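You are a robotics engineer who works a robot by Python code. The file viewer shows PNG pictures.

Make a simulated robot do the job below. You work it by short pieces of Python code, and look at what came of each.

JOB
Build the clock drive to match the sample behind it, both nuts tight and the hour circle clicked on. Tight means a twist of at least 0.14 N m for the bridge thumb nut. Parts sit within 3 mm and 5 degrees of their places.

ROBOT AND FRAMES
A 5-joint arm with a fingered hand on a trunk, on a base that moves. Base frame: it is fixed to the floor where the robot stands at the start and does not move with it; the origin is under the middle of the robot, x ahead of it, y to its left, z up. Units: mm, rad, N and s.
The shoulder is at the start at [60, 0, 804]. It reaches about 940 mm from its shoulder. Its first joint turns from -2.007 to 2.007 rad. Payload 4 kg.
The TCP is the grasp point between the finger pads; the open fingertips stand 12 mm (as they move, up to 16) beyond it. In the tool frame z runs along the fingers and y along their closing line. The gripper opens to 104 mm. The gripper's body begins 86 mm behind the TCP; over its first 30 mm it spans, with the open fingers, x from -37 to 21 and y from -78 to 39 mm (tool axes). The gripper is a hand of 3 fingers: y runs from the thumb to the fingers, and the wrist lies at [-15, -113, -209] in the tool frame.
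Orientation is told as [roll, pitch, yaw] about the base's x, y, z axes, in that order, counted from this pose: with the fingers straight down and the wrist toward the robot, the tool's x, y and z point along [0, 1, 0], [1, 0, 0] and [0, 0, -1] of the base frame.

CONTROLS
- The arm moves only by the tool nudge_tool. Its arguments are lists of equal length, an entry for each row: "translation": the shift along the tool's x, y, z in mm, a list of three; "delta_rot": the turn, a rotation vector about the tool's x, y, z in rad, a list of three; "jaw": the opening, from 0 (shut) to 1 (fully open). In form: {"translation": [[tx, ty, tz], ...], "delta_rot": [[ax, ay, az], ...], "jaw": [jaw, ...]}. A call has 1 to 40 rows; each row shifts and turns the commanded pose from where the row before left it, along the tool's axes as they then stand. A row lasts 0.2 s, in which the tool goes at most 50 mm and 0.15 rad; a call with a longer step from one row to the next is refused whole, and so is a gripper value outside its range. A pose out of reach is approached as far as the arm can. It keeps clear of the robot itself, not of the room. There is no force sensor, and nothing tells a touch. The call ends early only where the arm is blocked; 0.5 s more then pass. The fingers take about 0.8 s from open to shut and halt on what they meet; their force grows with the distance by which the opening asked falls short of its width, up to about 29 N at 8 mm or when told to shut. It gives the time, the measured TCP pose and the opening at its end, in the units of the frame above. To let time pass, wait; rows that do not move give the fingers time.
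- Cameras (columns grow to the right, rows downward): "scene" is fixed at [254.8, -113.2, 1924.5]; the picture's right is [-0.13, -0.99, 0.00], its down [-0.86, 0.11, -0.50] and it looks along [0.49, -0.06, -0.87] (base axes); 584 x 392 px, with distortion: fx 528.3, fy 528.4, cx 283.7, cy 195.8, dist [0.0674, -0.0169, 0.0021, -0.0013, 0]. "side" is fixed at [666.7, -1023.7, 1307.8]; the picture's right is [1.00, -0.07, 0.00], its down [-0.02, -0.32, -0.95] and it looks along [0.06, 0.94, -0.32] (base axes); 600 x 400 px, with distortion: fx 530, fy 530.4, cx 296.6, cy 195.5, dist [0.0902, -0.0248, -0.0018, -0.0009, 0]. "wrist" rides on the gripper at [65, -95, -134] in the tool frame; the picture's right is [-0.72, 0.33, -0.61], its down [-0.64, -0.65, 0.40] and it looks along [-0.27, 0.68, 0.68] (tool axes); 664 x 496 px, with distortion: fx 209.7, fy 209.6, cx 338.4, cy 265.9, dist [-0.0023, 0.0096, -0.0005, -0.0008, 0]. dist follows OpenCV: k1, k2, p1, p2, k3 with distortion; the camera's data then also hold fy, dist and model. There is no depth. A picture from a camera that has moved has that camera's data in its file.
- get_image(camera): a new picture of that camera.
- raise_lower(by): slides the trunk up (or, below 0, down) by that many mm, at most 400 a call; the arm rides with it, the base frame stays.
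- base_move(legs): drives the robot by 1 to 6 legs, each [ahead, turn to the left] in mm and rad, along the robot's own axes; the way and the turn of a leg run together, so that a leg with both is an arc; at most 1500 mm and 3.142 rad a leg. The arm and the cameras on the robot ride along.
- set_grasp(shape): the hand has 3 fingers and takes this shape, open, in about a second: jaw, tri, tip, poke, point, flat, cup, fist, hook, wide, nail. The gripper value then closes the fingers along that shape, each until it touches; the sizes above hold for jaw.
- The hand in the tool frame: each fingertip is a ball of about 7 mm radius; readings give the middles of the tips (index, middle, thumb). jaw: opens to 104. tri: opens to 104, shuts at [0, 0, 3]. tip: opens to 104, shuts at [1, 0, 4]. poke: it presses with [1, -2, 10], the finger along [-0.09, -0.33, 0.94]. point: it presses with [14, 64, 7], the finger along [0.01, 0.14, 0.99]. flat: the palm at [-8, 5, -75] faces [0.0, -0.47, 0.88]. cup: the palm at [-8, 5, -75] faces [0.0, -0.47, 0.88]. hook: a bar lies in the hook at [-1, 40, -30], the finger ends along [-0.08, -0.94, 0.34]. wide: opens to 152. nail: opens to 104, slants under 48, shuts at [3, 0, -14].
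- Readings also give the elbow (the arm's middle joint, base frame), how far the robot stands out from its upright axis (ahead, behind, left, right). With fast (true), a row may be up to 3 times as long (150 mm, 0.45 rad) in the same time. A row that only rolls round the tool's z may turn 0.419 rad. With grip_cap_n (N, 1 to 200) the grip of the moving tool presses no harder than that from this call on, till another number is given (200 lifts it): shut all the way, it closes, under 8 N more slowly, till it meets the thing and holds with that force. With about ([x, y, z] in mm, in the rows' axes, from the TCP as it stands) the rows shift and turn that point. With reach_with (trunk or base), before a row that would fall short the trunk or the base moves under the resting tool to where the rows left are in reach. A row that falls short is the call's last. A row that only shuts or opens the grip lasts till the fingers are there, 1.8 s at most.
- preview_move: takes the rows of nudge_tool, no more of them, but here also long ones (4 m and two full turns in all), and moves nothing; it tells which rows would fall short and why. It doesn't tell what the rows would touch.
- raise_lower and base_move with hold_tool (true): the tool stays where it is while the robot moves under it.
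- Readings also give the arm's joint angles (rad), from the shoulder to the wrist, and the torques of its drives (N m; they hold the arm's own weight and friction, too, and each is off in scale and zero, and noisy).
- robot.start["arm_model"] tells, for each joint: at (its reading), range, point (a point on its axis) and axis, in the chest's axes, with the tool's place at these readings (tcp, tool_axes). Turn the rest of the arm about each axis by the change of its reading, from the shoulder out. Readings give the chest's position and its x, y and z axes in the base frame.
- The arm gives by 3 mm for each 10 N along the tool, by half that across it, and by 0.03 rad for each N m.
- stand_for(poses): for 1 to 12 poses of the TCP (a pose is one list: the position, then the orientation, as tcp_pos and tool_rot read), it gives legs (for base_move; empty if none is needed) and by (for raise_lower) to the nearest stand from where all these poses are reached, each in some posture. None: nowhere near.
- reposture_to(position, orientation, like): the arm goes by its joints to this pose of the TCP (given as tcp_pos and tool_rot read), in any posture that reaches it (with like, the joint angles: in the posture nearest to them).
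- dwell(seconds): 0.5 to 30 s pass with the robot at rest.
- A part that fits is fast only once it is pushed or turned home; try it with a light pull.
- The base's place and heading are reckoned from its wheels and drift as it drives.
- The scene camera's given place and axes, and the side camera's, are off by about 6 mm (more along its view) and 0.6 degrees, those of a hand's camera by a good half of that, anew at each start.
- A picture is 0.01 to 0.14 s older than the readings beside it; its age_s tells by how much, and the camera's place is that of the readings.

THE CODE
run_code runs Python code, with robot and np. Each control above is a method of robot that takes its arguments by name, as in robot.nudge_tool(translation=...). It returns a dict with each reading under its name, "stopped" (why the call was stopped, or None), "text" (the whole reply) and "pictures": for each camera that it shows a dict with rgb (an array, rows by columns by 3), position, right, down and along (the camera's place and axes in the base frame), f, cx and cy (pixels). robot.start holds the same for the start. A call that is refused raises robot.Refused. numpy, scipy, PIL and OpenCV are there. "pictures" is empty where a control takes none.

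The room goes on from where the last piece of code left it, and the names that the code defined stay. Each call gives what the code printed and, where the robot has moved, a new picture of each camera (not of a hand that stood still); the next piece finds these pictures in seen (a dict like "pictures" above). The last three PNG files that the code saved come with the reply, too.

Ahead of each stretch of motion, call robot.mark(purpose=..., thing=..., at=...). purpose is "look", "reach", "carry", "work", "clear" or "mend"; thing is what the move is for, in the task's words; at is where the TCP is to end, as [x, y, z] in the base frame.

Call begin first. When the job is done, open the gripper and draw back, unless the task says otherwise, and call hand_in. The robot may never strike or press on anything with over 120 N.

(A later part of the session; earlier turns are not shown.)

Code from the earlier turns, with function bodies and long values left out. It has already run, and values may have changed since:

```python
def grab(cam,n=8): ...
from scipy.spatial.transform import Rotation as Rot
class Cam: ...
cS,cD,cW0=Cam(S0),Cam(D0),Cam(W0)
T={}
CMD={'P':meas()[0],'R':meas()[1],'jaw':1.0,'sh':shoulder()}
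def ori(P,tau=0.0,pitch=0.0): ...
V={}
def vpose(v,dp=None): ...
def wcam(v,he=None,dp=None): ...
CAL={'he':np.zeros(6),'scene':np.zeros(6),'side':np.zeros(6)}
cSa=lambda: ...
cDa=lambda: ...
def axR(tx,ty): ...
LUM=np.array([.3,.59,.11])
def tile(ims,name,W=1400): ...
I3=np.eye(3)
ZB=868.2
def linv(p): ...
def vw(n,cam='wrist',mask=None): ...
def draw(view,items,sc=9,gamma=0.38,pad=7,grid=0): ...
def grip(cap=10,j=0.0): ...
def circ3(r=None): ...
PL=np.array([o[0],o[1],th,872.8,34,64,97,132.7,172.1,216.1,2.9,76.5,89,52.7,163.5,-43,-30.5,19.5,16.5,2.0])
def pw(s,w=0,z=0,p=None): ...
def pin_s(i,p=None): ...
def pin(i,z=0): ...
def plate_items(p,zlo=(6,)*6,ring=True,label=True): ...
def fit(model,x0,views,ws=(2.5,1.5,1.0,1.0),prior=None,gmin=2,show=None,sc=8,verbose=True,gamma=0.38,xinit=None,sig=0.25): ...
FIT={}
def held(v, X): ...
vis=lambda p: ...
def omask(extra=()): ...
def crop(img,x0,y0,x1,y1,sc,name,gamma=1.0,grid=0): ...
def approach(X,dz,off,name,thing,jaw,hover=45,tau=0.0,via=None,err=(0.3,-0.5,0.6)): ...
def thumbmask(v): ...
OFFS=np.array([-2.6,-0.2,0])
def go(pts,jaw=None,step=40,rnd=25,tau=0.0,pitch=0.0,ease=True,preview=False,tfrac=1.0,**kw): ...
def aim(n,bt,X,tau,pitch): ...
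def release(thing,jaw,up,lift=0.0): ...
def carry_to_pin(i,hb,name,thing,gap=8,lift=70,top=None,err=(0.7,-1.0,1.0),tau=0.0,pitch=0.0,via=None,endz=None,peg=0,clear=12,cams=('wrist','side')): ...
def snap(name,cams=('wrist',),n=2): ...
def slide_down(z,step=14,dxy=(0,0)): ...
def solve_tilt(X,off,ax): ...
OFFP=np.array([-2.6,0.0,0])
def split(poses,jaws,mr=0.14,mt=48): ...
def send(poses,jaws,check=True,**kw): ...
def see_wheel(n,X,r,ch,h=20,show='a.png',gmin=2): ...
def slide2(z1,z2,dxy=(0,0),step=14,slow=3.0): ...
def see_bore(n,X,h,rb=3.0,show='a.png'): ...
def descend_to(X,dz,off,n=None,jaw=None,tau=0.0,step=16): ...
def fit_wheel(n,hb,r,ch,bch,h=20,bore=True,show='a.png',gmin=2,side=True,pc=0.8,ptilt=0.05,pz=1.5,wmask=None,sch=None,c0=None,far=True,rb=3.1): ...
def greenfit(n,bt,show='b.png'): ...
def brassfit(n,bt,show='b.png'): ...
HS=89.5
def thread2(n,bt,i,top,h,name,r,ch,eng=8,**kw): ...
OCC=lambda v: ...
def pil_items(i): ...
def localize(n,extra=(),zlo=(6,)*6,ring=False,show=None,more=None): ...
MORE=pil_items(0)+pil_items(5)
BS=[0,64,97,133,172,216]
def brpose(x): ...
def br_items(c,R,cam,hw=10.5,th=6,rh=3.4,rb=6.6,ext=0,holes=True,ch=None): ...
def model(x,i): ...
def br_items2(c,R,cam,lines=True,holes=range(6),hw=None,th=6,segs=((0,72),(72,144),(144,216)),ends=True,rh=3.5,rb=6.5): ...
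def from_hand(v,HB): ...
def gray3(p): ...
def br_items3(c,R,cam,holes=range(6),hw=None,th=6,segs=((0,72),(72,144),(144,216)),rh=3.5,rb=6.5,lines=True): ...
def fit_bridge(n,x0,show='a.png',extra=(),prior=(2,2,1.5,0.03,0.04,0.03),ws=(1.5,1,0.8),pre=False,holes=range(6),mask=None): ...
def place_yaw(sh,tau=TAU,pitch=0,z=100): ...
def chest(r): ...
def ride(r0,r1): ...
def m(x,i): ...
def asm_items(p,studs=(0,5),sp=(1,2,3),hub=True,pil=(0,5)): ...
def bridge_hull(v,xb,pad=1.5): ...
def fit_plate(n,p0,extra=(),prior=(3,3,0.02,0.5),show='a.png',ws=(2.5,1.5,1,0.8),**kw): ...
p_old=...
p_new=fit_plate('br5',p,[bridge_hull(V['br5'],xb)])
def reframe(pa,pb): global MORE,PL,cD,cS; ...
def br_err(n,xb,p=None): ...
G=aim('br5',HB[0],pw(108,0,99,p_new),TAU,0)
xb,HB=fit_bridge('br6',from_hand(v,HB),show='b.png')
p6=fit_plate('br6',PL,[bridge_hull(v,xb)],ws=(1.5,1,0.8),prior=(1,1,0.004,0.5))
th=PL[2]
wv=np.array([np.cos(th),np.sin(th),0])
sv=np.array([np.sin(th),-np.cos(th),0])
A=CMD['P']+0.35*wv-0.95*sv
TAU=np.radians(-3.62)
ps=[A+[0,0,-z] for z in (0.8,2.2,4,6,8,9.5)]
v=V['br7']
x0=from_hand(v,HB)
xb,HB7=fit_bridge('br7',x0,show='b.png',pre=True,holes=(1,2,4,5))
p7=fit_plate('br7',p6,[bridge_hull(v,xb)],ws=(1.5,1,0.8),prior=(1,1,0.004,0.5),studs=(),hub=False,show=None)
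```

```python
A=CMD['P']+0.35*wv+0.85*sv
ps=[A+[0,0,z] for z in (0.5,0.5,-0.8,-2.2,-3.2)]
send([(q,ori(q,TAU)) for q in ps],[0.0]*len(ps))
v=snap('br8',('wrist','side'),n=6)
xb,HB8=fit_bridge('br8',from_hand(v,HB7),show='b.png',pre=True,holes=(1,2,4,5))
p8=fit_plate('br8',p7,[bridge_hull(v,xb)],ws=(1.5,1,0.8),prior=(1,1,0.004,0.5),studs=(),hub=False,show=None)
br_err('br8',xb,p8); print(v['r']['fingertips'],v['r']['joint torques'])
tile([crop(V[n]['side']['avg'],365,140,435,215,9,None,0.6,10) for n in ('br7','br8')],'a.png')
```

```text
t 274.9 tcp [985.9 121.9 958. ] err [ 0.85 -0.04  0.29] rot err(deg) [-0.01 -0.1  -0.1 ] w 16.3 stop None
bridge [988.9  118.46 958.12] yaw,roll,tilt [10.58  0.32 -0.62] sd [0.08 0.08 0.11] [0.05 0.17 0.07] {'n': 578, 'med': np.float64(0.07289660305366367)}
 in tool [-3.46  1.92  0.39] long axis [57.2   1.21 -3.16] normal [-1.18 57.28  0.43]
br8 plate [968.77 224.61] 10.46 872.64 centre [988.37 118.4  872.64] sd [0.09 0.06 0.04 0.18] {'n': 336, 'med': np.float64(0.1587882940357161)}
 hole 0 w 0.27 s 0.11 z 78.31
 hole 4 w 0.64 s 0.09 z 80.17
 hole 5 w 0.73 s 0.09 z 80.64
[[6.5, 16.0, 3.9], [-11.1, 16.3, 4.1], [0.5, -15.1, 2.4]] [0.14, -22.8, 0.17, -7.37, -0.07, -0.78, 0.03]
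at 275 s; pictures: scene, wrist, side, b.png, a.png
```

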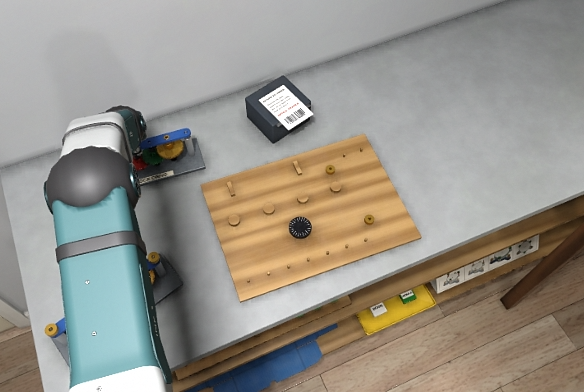

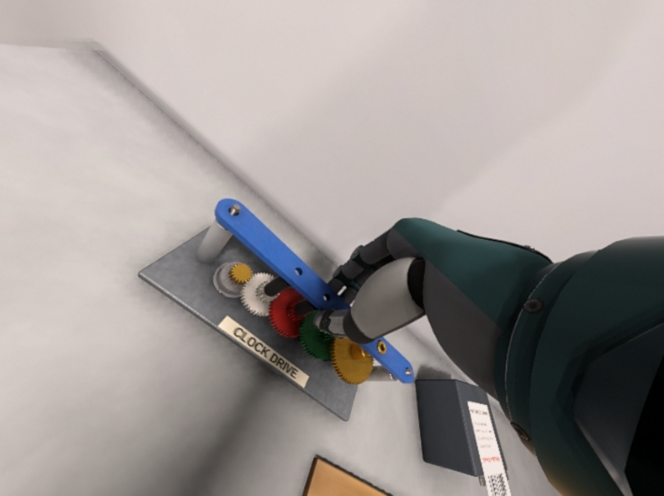

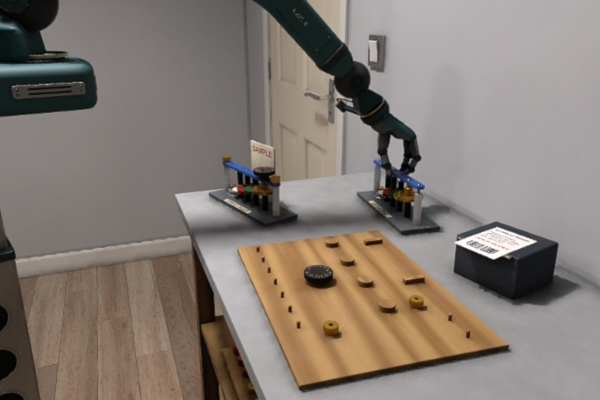

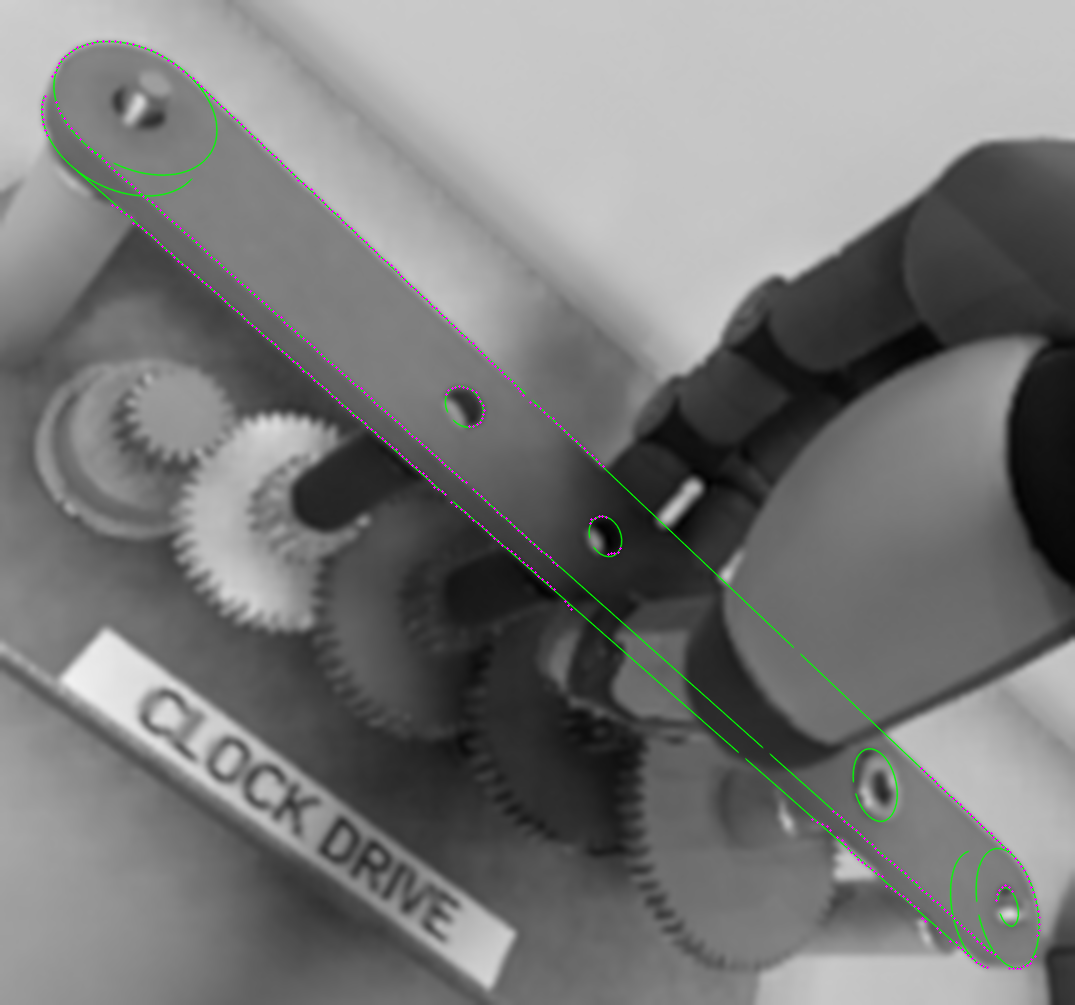

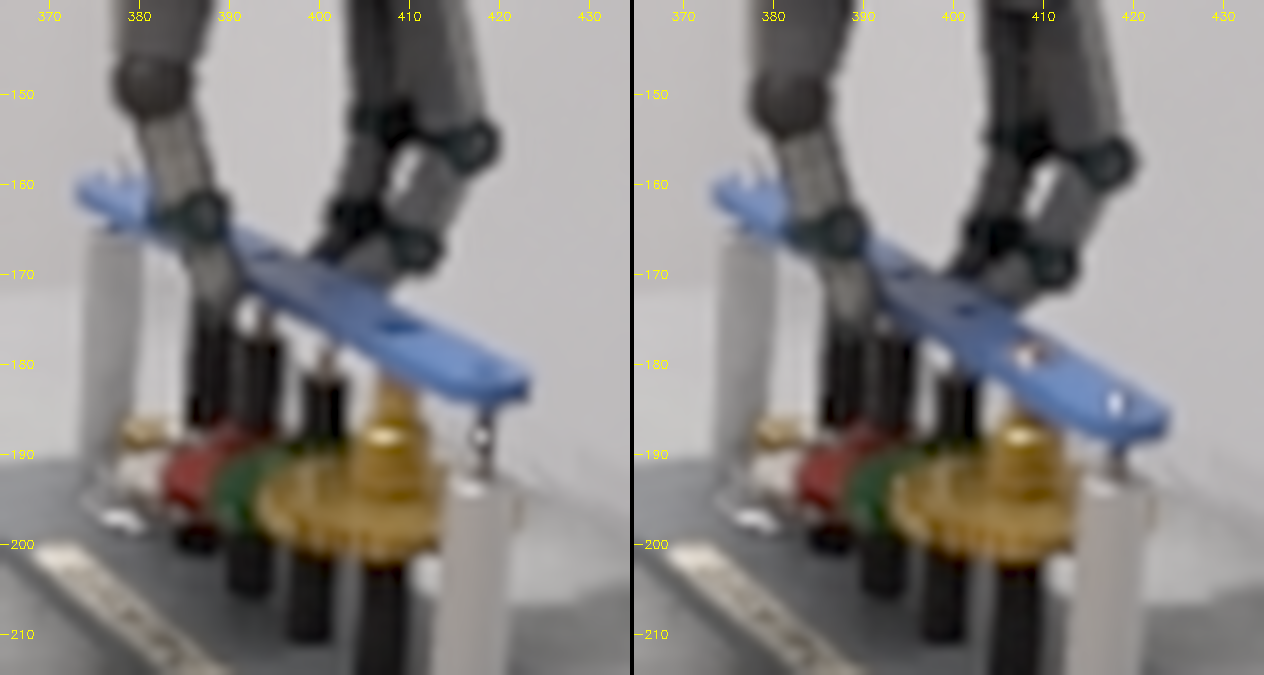

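```python
A=CMD['P']-0.35*wv
ps=[A+[0,0,z] for z in (-1.5,-3.5,-5.5,-8,-9.8,-10.6)]
send([(q,ori(q,TAU)) for q in ps],[0.0]*len(ps))
v=snap('br9',('wrist','side'),n=6)
xb,HB9=fit_bridge('br9',from_hand(v,HB8),show='b.png',pre=True,holes=())
p9=fit_plate('br9',p8,[bridge_hull(v,xb)],ws=(1.5,1,0.8),prior=(1,1,0.004,0.5),studs=(),hub=False,show=None)
br_err('br9',xb,p9); print(v['r']['fingertips'],v['r']['joint torques'])
tile([crop(V[n]['side']['avg'],365,140,435,215,9,None,0.6,10) for n in ('br8','br9')],'a.png')
```

```text
t 276.6 tcp [984.8 123.1 948.4] err [0.09 1.22 1.29] rot err(deg) [-0.07 -0.1  -0.15] w 16.1 stop None
bridge [987.49 118.96 948.22] yaw,roll,tilt [10.43 -0.49 -0.11] sd [0.11 0.18 0.19] [0.11 0.23 0.15] {'n': 533, 'med': np.float64(0.06742260458611116)}
 in tool [-3.93  1.64  0.25] long axis [57.16  1.46 -3.63] normal [-1.48 57.28 -0.25]
br9 plate [968.2  224.91] 10.53 871.86 centre [987.94 118.73 871.86] sd [0.09 0.06 0.04 0.17] {'n': 311, 'med': np.float64(0.17401654000668648)}
 hole 0 w -0.15 s -0.30 z 70.15
 hole 4 w -0.46 s -0.30 z 70.48
 hole 5 w -0.54 s -0.30 z 70.57
[[5.6, 15.3, 2.4], [-11.1, 16.3, 4.1], [0.5, -15.1, 2.4]] [-1.15, -22.72, 0.34, -6.25, -0.05, -0.63, 0.1]
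at 277 s; pictures: scene, wrist, side, b.png, a.png
```

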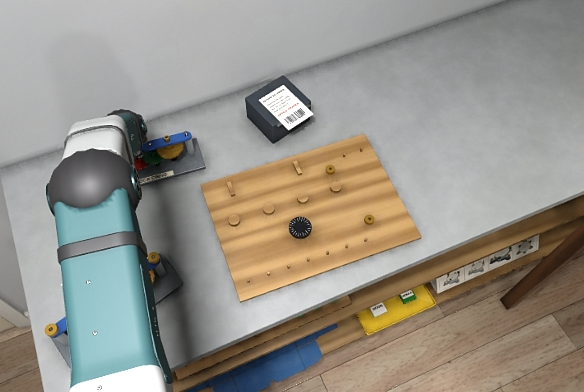

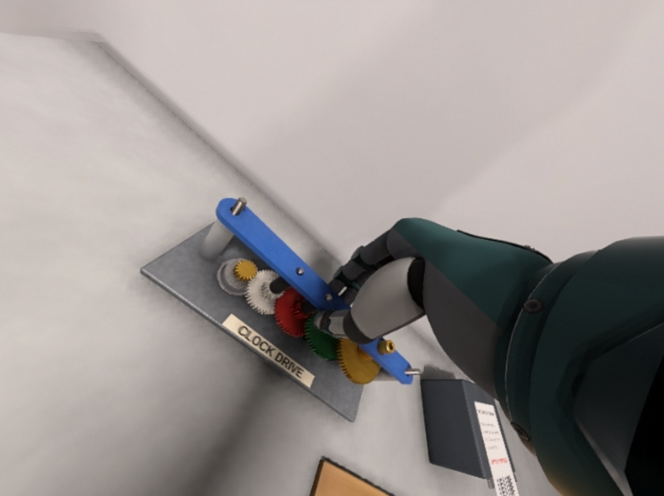

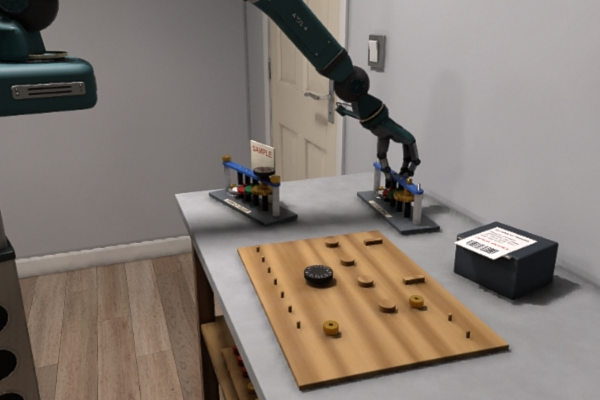

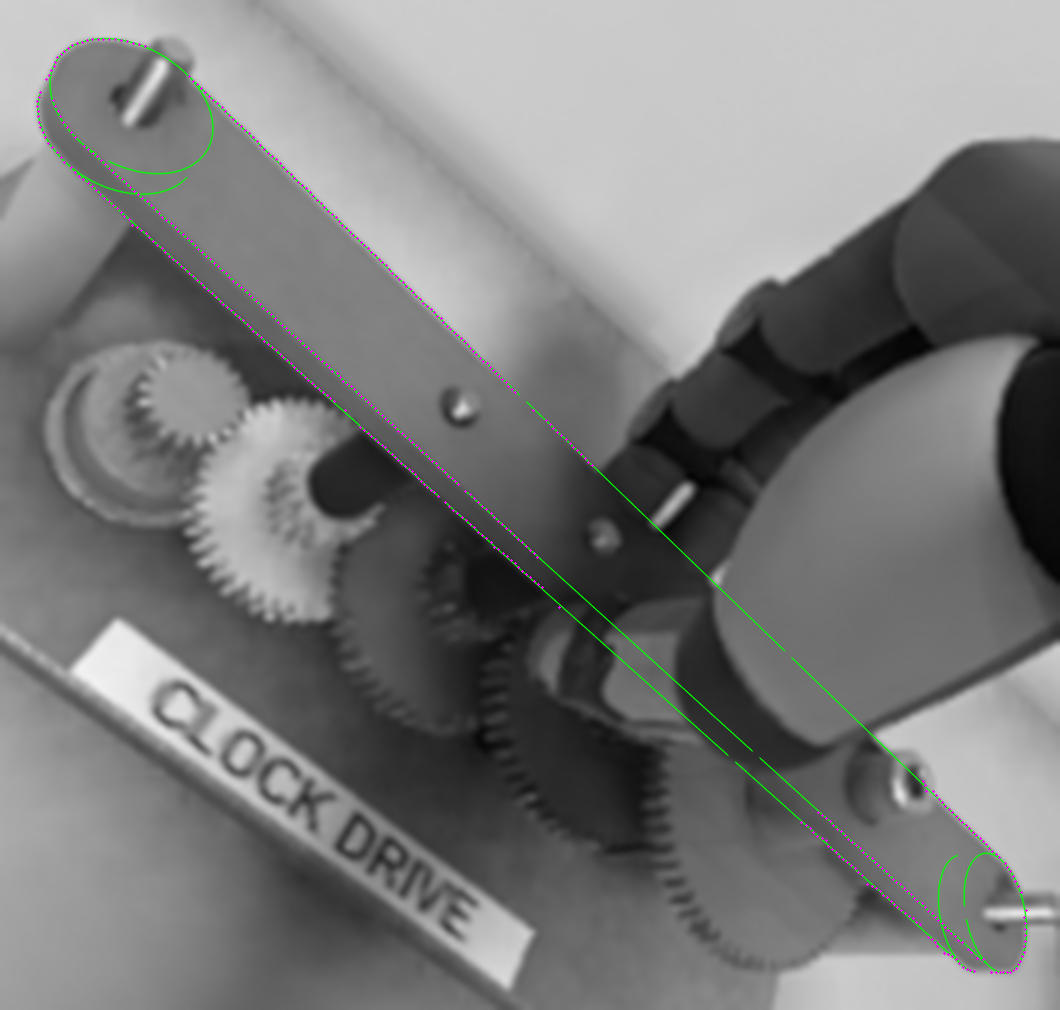

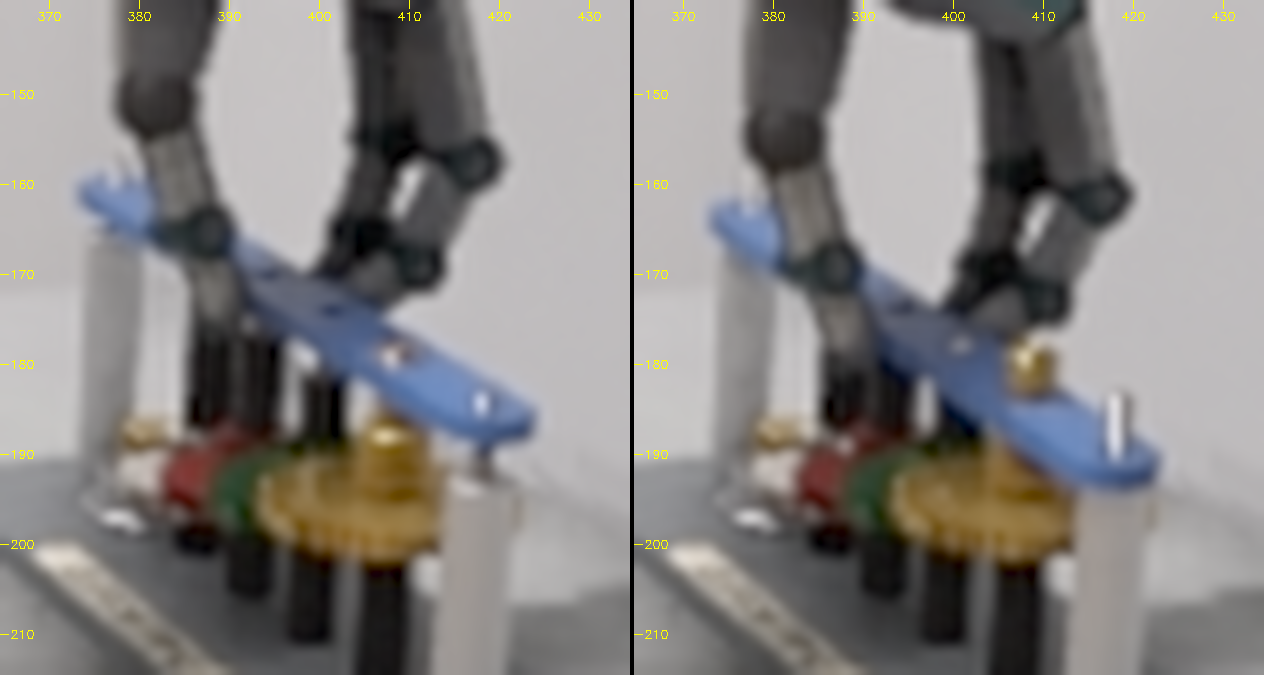

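```python
OFFN=np.array([-2.6,0.3,3.6]); Xn=T['nut1'].copy(); Xn[2]=ZB
print(Xn,OFFS,OFFP)
release('bridge',0.36,45)
P=CMD['P'].copy()
v=approach(Xn,11.2,OFFN,'nu0','thumb nut',0.36,hover=42,tau=0.0,via=[P+[0,0,30],P+[-5,-15,55],[Xn[0]+25,Xn[1]+110,985]])
p=wcam(v).proj(Xn+[0,0,7]).astype(int)
tile([crop(v['wrist']['avg'],p[0]-30,p[1]-30,p[0]+30,p[1]+30,12,None,0.7,10),draw(vw('nu0'),[(Xn,I3,11,4,14,'sil+topnear',None),(Xn,I3,3,4,14,'top',None)],sc=12,pad=15)],'a.png')
```

```text
[ 915.45 -306.94  868.2 ] [-2.6 -0.2  0. ] [-2.6  0.   0. ]
t 281.4 tcp [ 916.3 -303.6  923.3] err [ 0.18  0.41 -1.1 ] rot err(deg) [-0.34  0.06  0.08] w 37.6 stop None
err [ 1.22  0.52 -0.86]
at 281 s; pictures: scene, wrist, side, a.png
```

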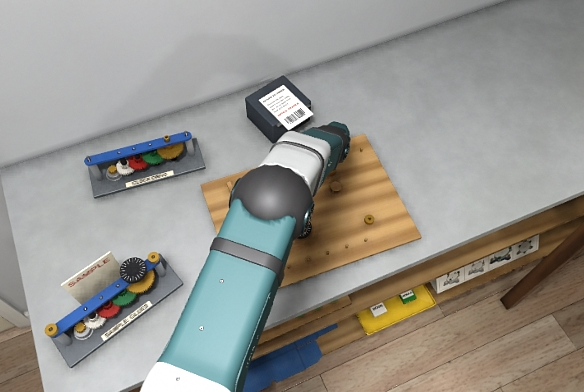

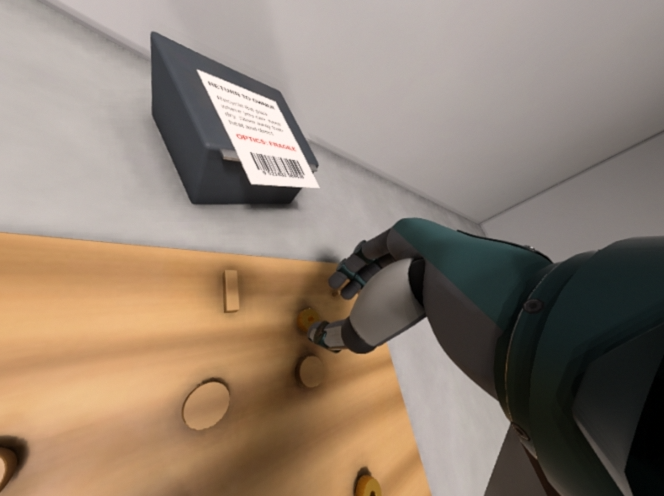

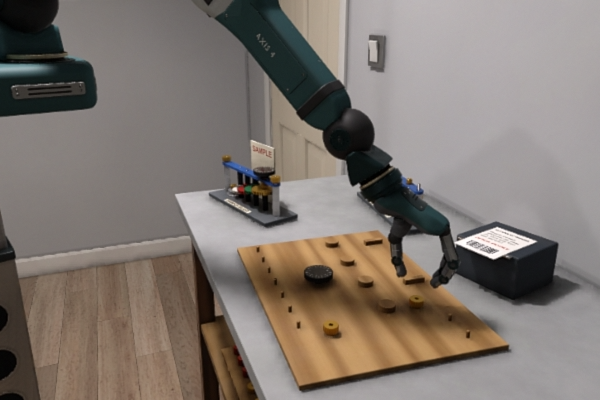

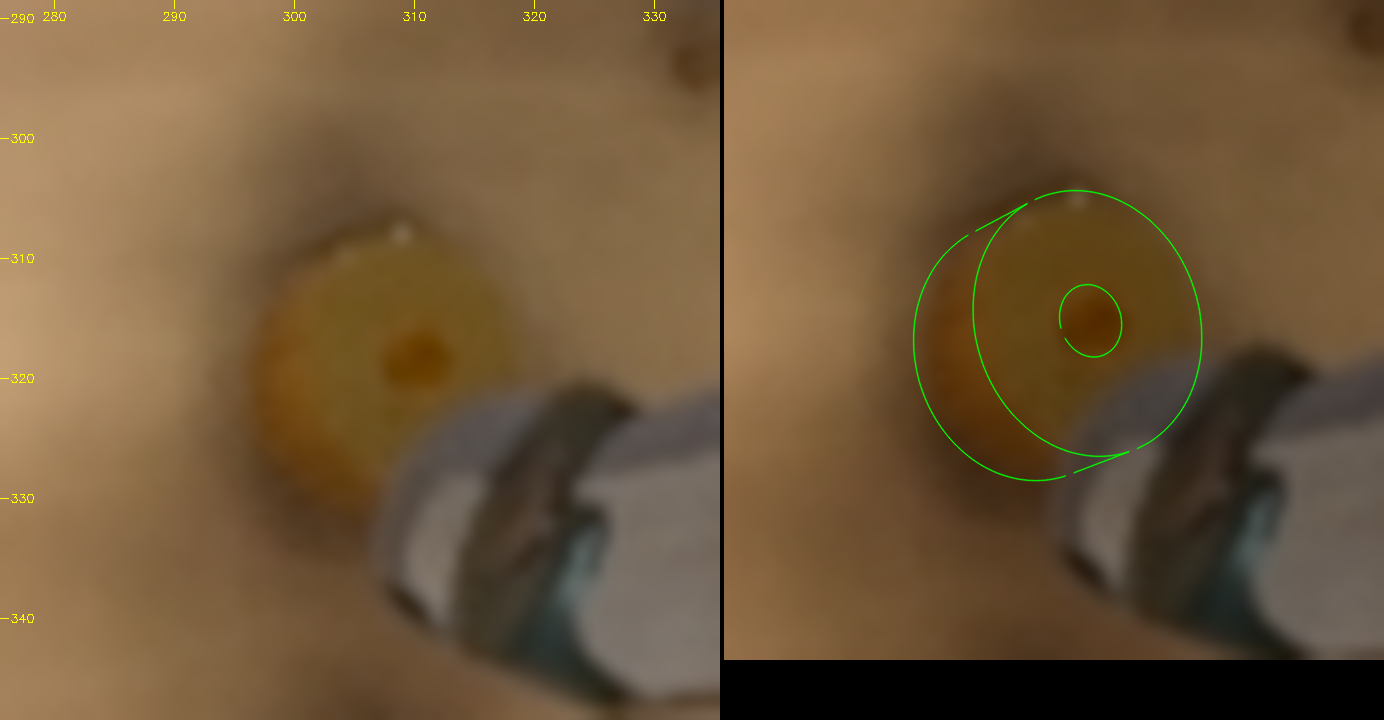

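```python
v=V['nu0']; v['wrist']=grab('wrist',8)
x=see_bore('nu0',Xn,14,rb=2.7,show='b.png')
Xn=np.r_[(x[:2]*0.6+Xn[:2]*0.4),ZB]
descend_to(Xn,11.0,OFFN,jaw=0.31)
v=snap('nu1',('wrist','side'),n=6)
p=wcam(v).proj(Xn+[0,0,7]).astype(int)
tile([crop(v['wrist']['avg'],p[0]-30,p[1]-30,p[0]+30,p[1]+30,11,None,0.7,10),draw(vw('nu1'),[(Xn,I3,11,4,14,'sil+topnear',None),(Xn,I3,3,4,14,'top',None)],sc=11,pad=15),crop(v['side']['avg'],395,275,440,320,12,None,0.7,10)],'a.png')
P,R=vpose(v); print(held(v,Xn+[0,0,14]),[(P+R@np.array(t))[2].round(1) for t in v['r']['fingertips']])
```

```text
seen [ 914.85 -307.78  868.21] vs known [-0.6  -0.84  0.01] sd [0.34 0.47 0.3 ] {'n': 8, 'med': np.float64(0.13164961855140395)}
t 282.9 tcp [ 915.8 -303.8  881.9] err [-0.17  1.01 -0.  ] rot err(deg) [-0.23  0.06  0.02] w 33.0 stop None
[-3.91  0.93 -0.37] [np.float64(877.6), np.float64(878.4), np.float64(879.4)]
at 283 s; pictures: scene, wrist, side, b.png, a.png
```

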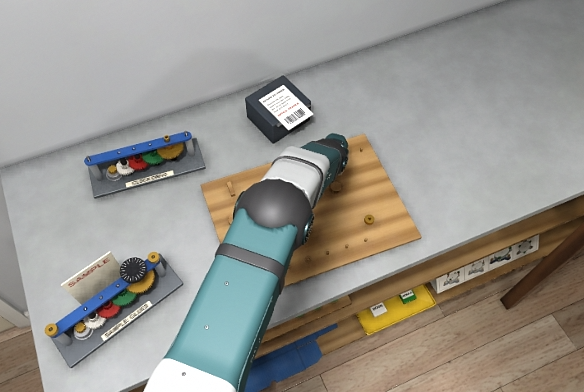

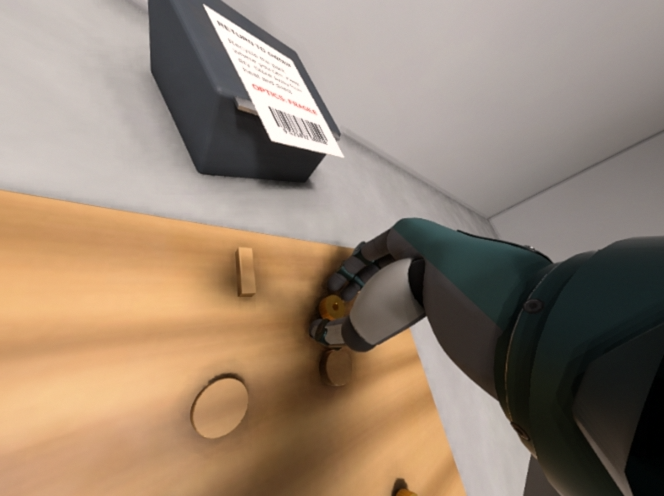

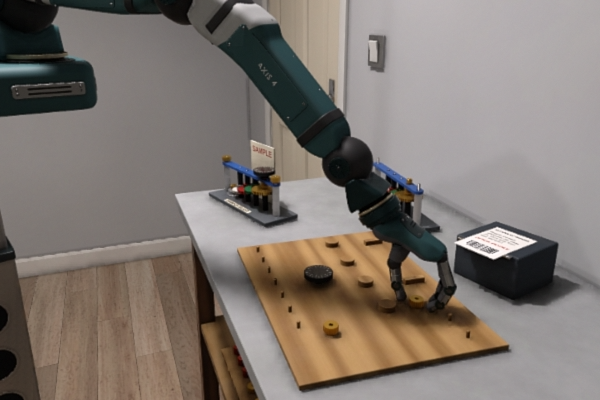

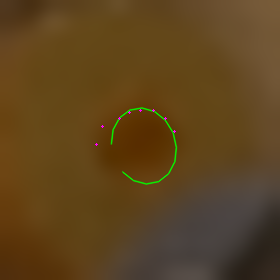

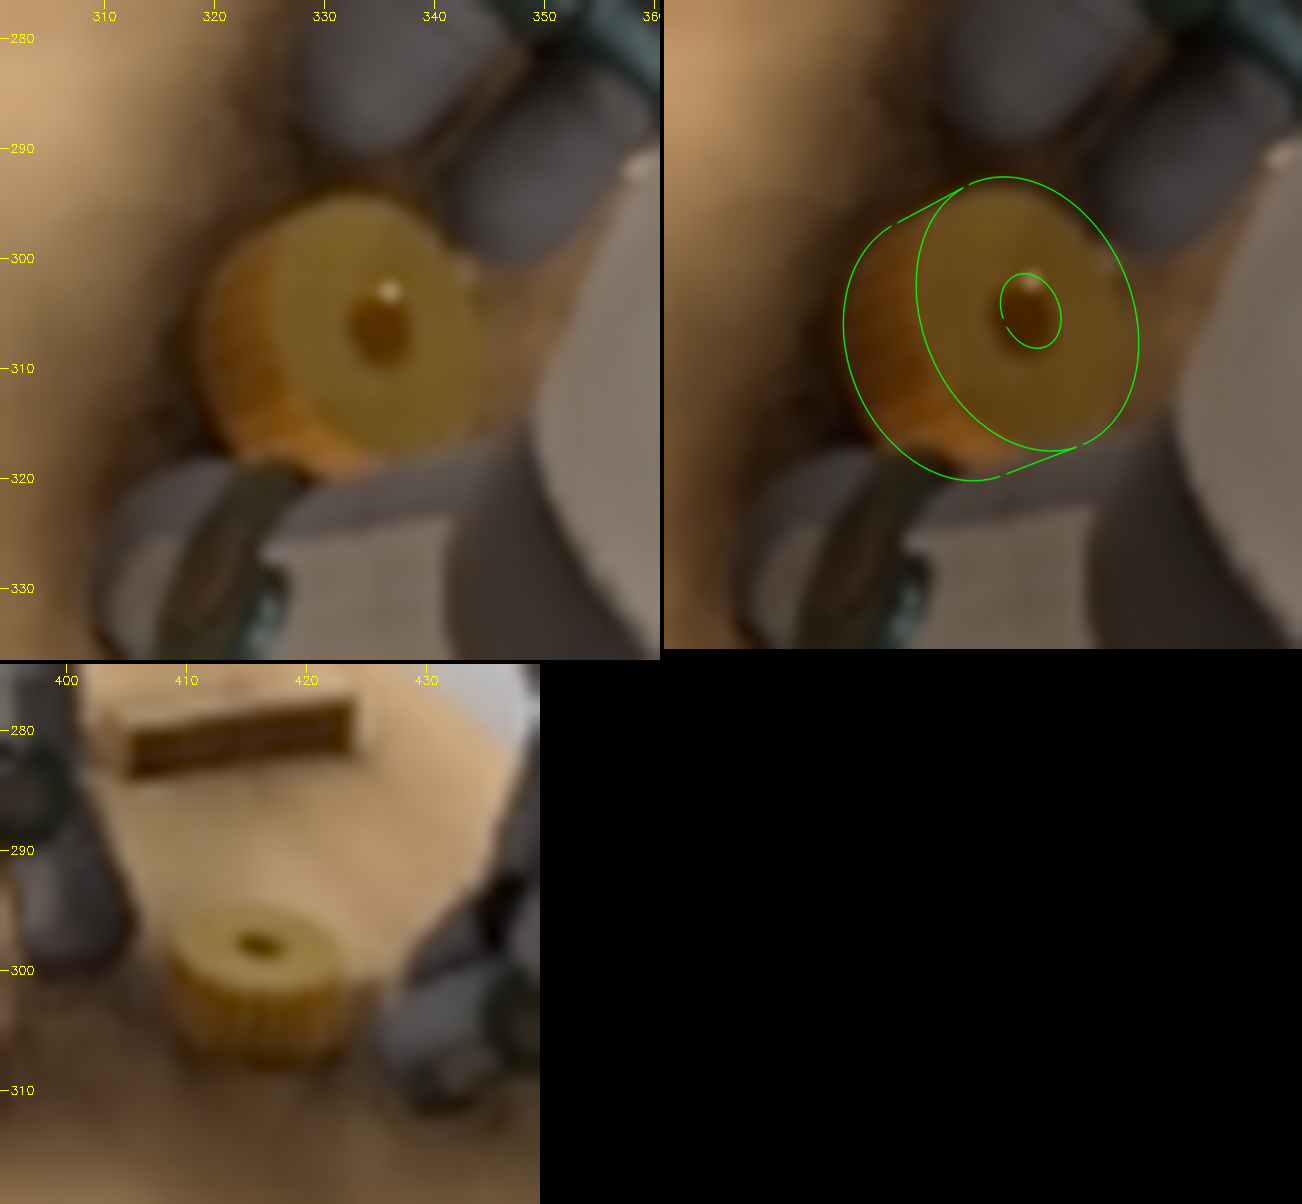

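```python
q=CMD['P']+[0,0,0.9]+CMD['R']@[-0.6,0,0]
send([(q,ori(q))],[0.26],check=False,quiet=True)
grip(7)
v=snap('nu2',('wrist','side'),n=6)
print(circ3())
def nut_items(b,Rp,cam=None,bore=True):
    it=[(b,Rp,11,4,14,'botnear+sides+top',None)]
    if bore: it.append((b,Rp,2.8,4,14,'top',LUM))
    return it
p=wcam(v).proj(Xn+[0,0,7]).astype(int)
tile([crop(v['wrist']['avg'],p[0]-30,p[1]-30,p[0]+30,p[1]+30,11,None,0.6,10),draw(vw('nu2'),nut_items(Xn,I3),sc=11,pad=15),crop(v['side']['avg'],395,275,440,320,12,None,0.7,10)],'a.png')
```

```text
t 284.8 tcp [ 915.3 -304.   882.3] err [-0.38  1.34 -0.5 ] rot err(deg) [-0.11  0.11  0.03] w 14.6 stop None
[[6.9, 14.3, 4.4], [-11.2, 14.3, 4.1], [0.3, -16.3, 3.3]]
(array([-2.15,  0.24]), np.float64(16.720663453133568))
at 285 s; pictures: scene, wrist, side, a.png
```

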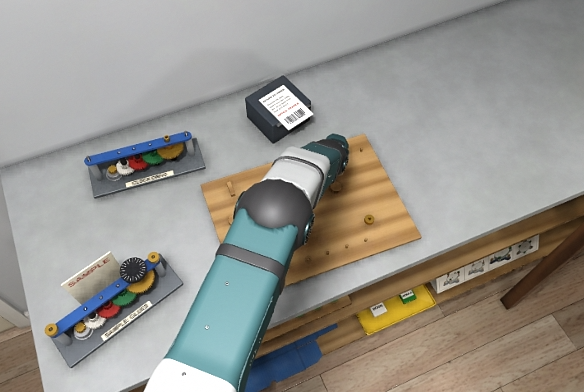

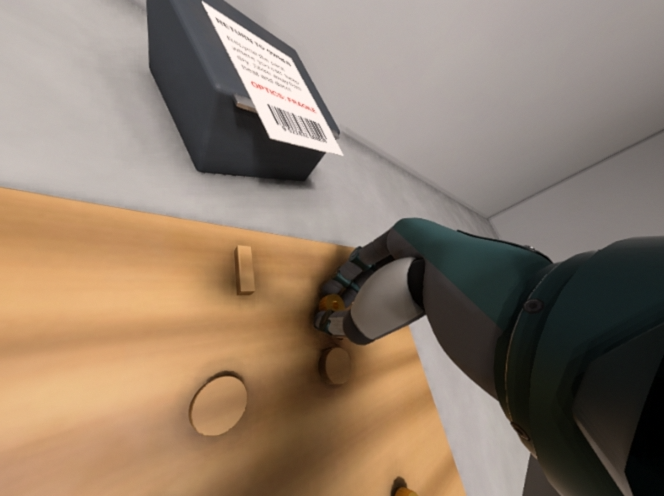

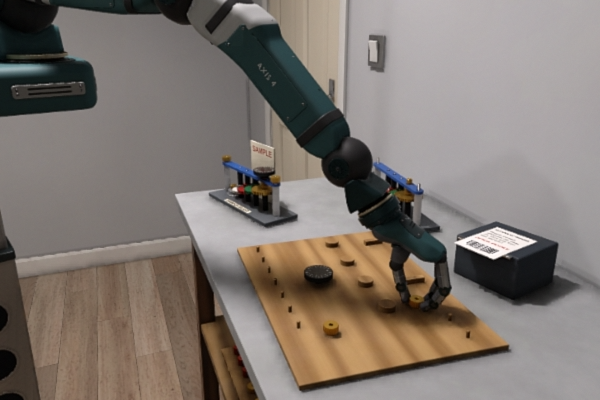

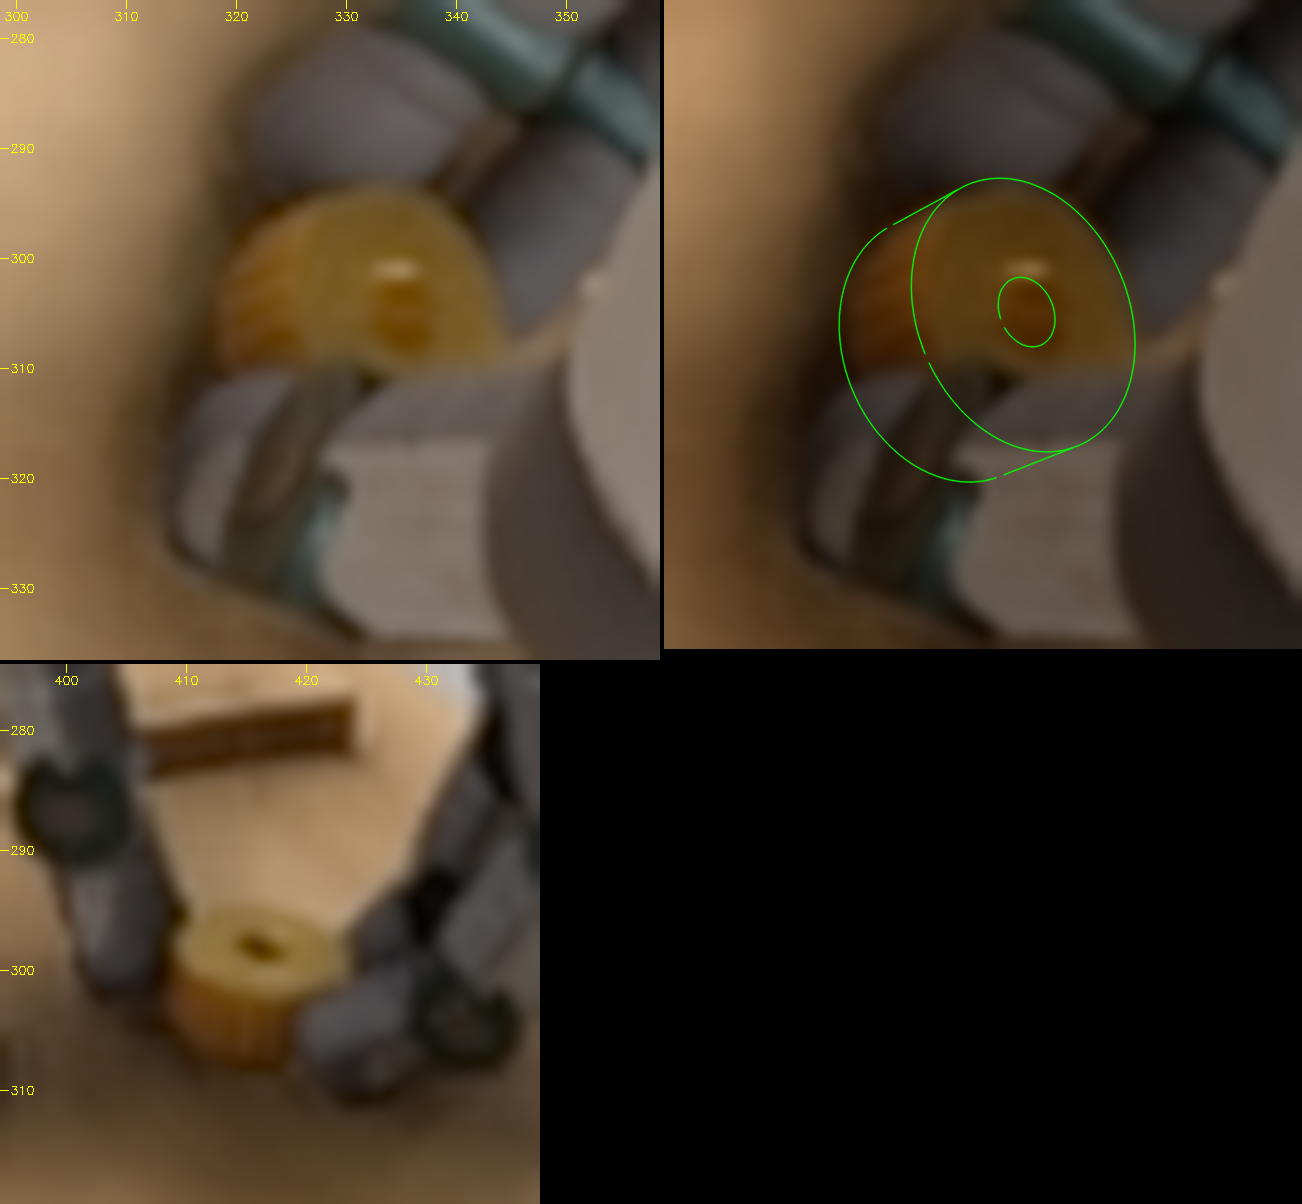

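```python
hb=np.array([-2.6,0.3,14.2])
v=carry_to_pin(5,hb,'nu3','thumb nut',gap=7,lift=80,top=HS,peg=11,endz=PL[3]+76+14.2,cams=('wrist','side','scene'))
v['wrist']=grab('wrist',8); v['side']=grab('side',8)
XBS=np.r_[pw(108,0,76.0),PL[2],0,0]
P,R=vpose(v); b=P+R@hb
p=wcam(v).proj(b).astype(int)
tile([draw(vw('nu3'),nut_items(b,I3)+[(pin(5),I3,3,76,HS,'sil',None)],sc=11,pad=15),draw(vw('nu3','side'),nut_items(b,I3,bore=False)+[(pin(5),I3,3,76,HS,'sil',None)],sc=14,pad=12),crop(v['side']['avg'],398,158,440,200,14,None,0.7,10)],'a.png')
```

```text
t 288.6 tcp [1007.5   14.7  982.7] err [ 0.66 -1.39  1.08] rot err(deg) [-0.06  0.17  0.1 ] w 14.7 stop None
[[5.4, 14.0, 3.8], [-12.2, 13.7, 4.4], [0.3, -16.3, 3.3]] (array([-3.16, -0.14]), np.float64(16.528392435432096))
at 289 s; pictures: scene, wrist, side, a.png
```

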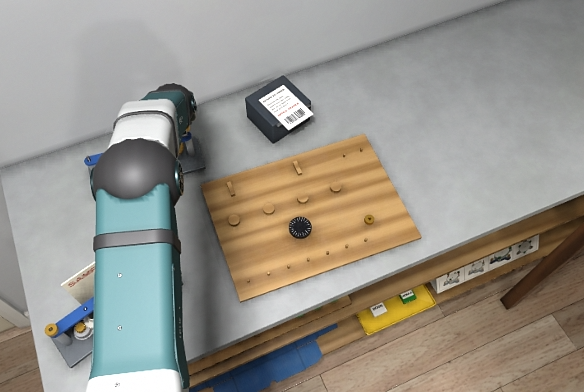

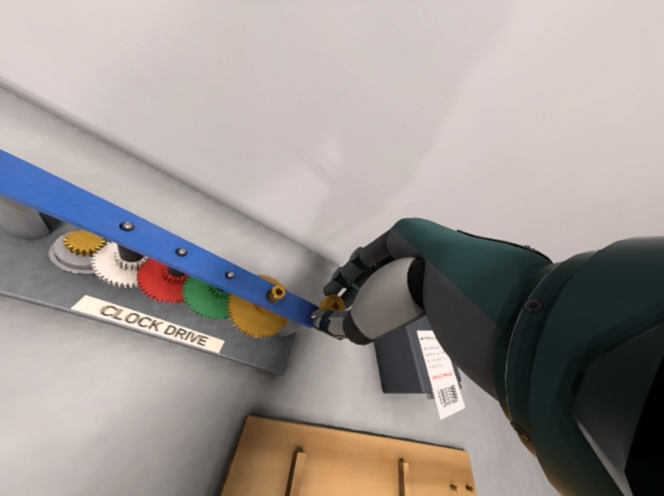

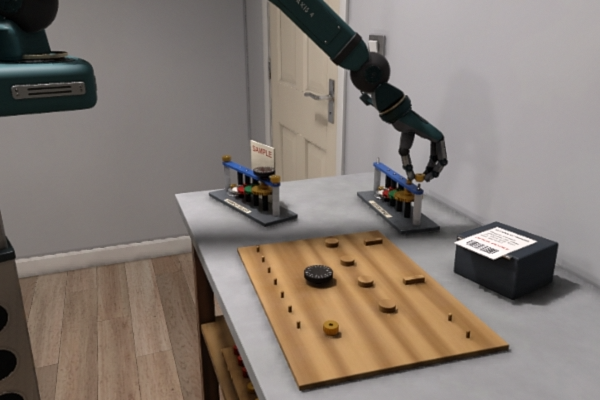

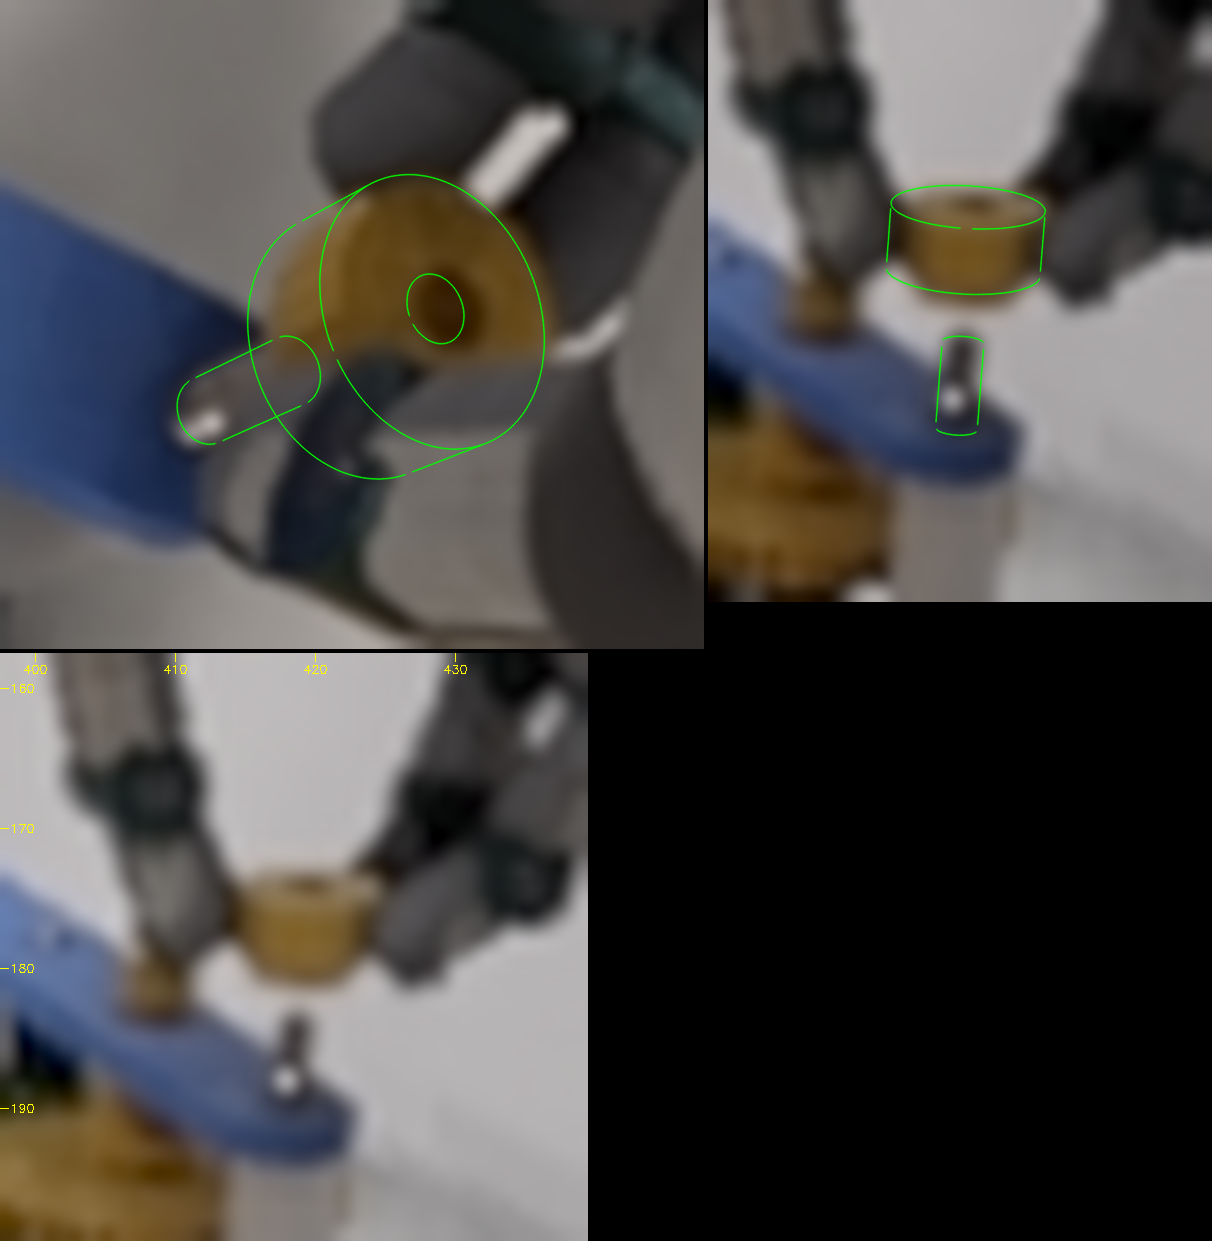

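```python
def done_items(cam,p=None):
    p=PL if p is None else p
    it=plate_items(p,[200]*6,False)
    c,R=brpose(np.r_[pw(108,0,76.1,p),p[2],0,0])
    it+=br_items3(c,R,cam,holes=(),th=6.1,segs=((12,50),(50,100),(100,160),(184,204)))[:12]
    it+=[(pw(pin_s(4),0,0,p),I3,6,77,88,'topfar',None),(pw(pin_s(4),0,0,p),I3,3.2,77,88,'top',LUM)]
    return it
def loc2(n,extra=(),show=None,prior=0.6,mask=None):
    v=V[n]; cam=wcam(v,None,np.zeros(6))
    x,sd=fit(lambda x,i:done_items(cam),np.zeros(6),[((lambda x:wcam(v,None,x)),gray3(v['wrist']),mask or omask(extra))],ws=(2,1.2,0.8),prior=[prior]*3+[0.001]*3,verbose=False,gmin=1.5,show=show,sc=4)
    v['dp']=x; print('loc',n,x[:3],np.degrees(x[3:]),'sd',sd[:3],FIT,'err',vpose(v)[0]-v['cmd'][0])
loc2('nu3',show='b.png')
v=V['nu3']
def nut_fit(n,b0,tilt0=(0,0),show='a.png',side=True,ptilt=0.12,pp=1.5,ws=(2.5,1.5,1,0.8),wmask=None,smask=None):
    v=V[n]; P,R=vpose(v); cd=cDa()
    def model(x,i):
        Rp=axR(x[3],x[4]); b=x[:3]-Rp[:,2]*10
        if i==0: return [(b,Rp,10.9,4,14,'botnear+sides+top',None),(b,Rp,2.8,4,14,'top',LUM)]
        return [(b,Rp,10.9,4,14,'top',None),(b,Rp,RC,0,4,'botnear+sides',LUM)]
    views=[(wcam(v),linv(v['wrist']),wmask or thumbmask(v))]+([(cd,gray3(v['side']),smask)] if side else [])
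    x,sd=fit(model,np.r_[b0+[0,0,10],tilt0],views,ws=ws,prior=[pp]*3+[ptilt]*2,gmin=1.0,show=show,sc=14,verbose=False)
    Rp=axR(x[3],x[4]); b=x[:3]-Rp[:,2]*10
    print('nut bottom',b,'lean',np.degrees(x[3:]),'sd',sd[:3],np.degrees(sd[3:]),FIT,'in tool',R.T@(b-P),'mid in tool',R.T@(x[:3]-P),'lean tool',np.degrees(R.T@Rp[:,2])[:2]); return b,Rp
RC=7.5
P,R=vpose(v); b,Rp=nut_fit('nu3',P+R@hb)
print(b-pin(5,HS))
```

```text
loc nu3 [ 0.57  0.2  -0.59] [-0.07  0.29 -0.08] sd [0.1  0.08 0.16] {'n': 1152, 'med': np.float64(0.14035658746993168)} err [ 0.47 -0.71  0.34]
nut bottom [1006.48   12.18  969.07] lean [7.2  0.99] sd [0.18 0.13 0.19] [1.14 0.88] {'n': 86, 'med': np.float64(0.19366573861124986)} in tool [-3.24 -0.67 12.89] mid in tool [-3.01  0.54  2.97] lean tool [1.29 6.93]
[-1.27 -0.3   7.65]
at 289 s; pictures: b.png, a.png
```

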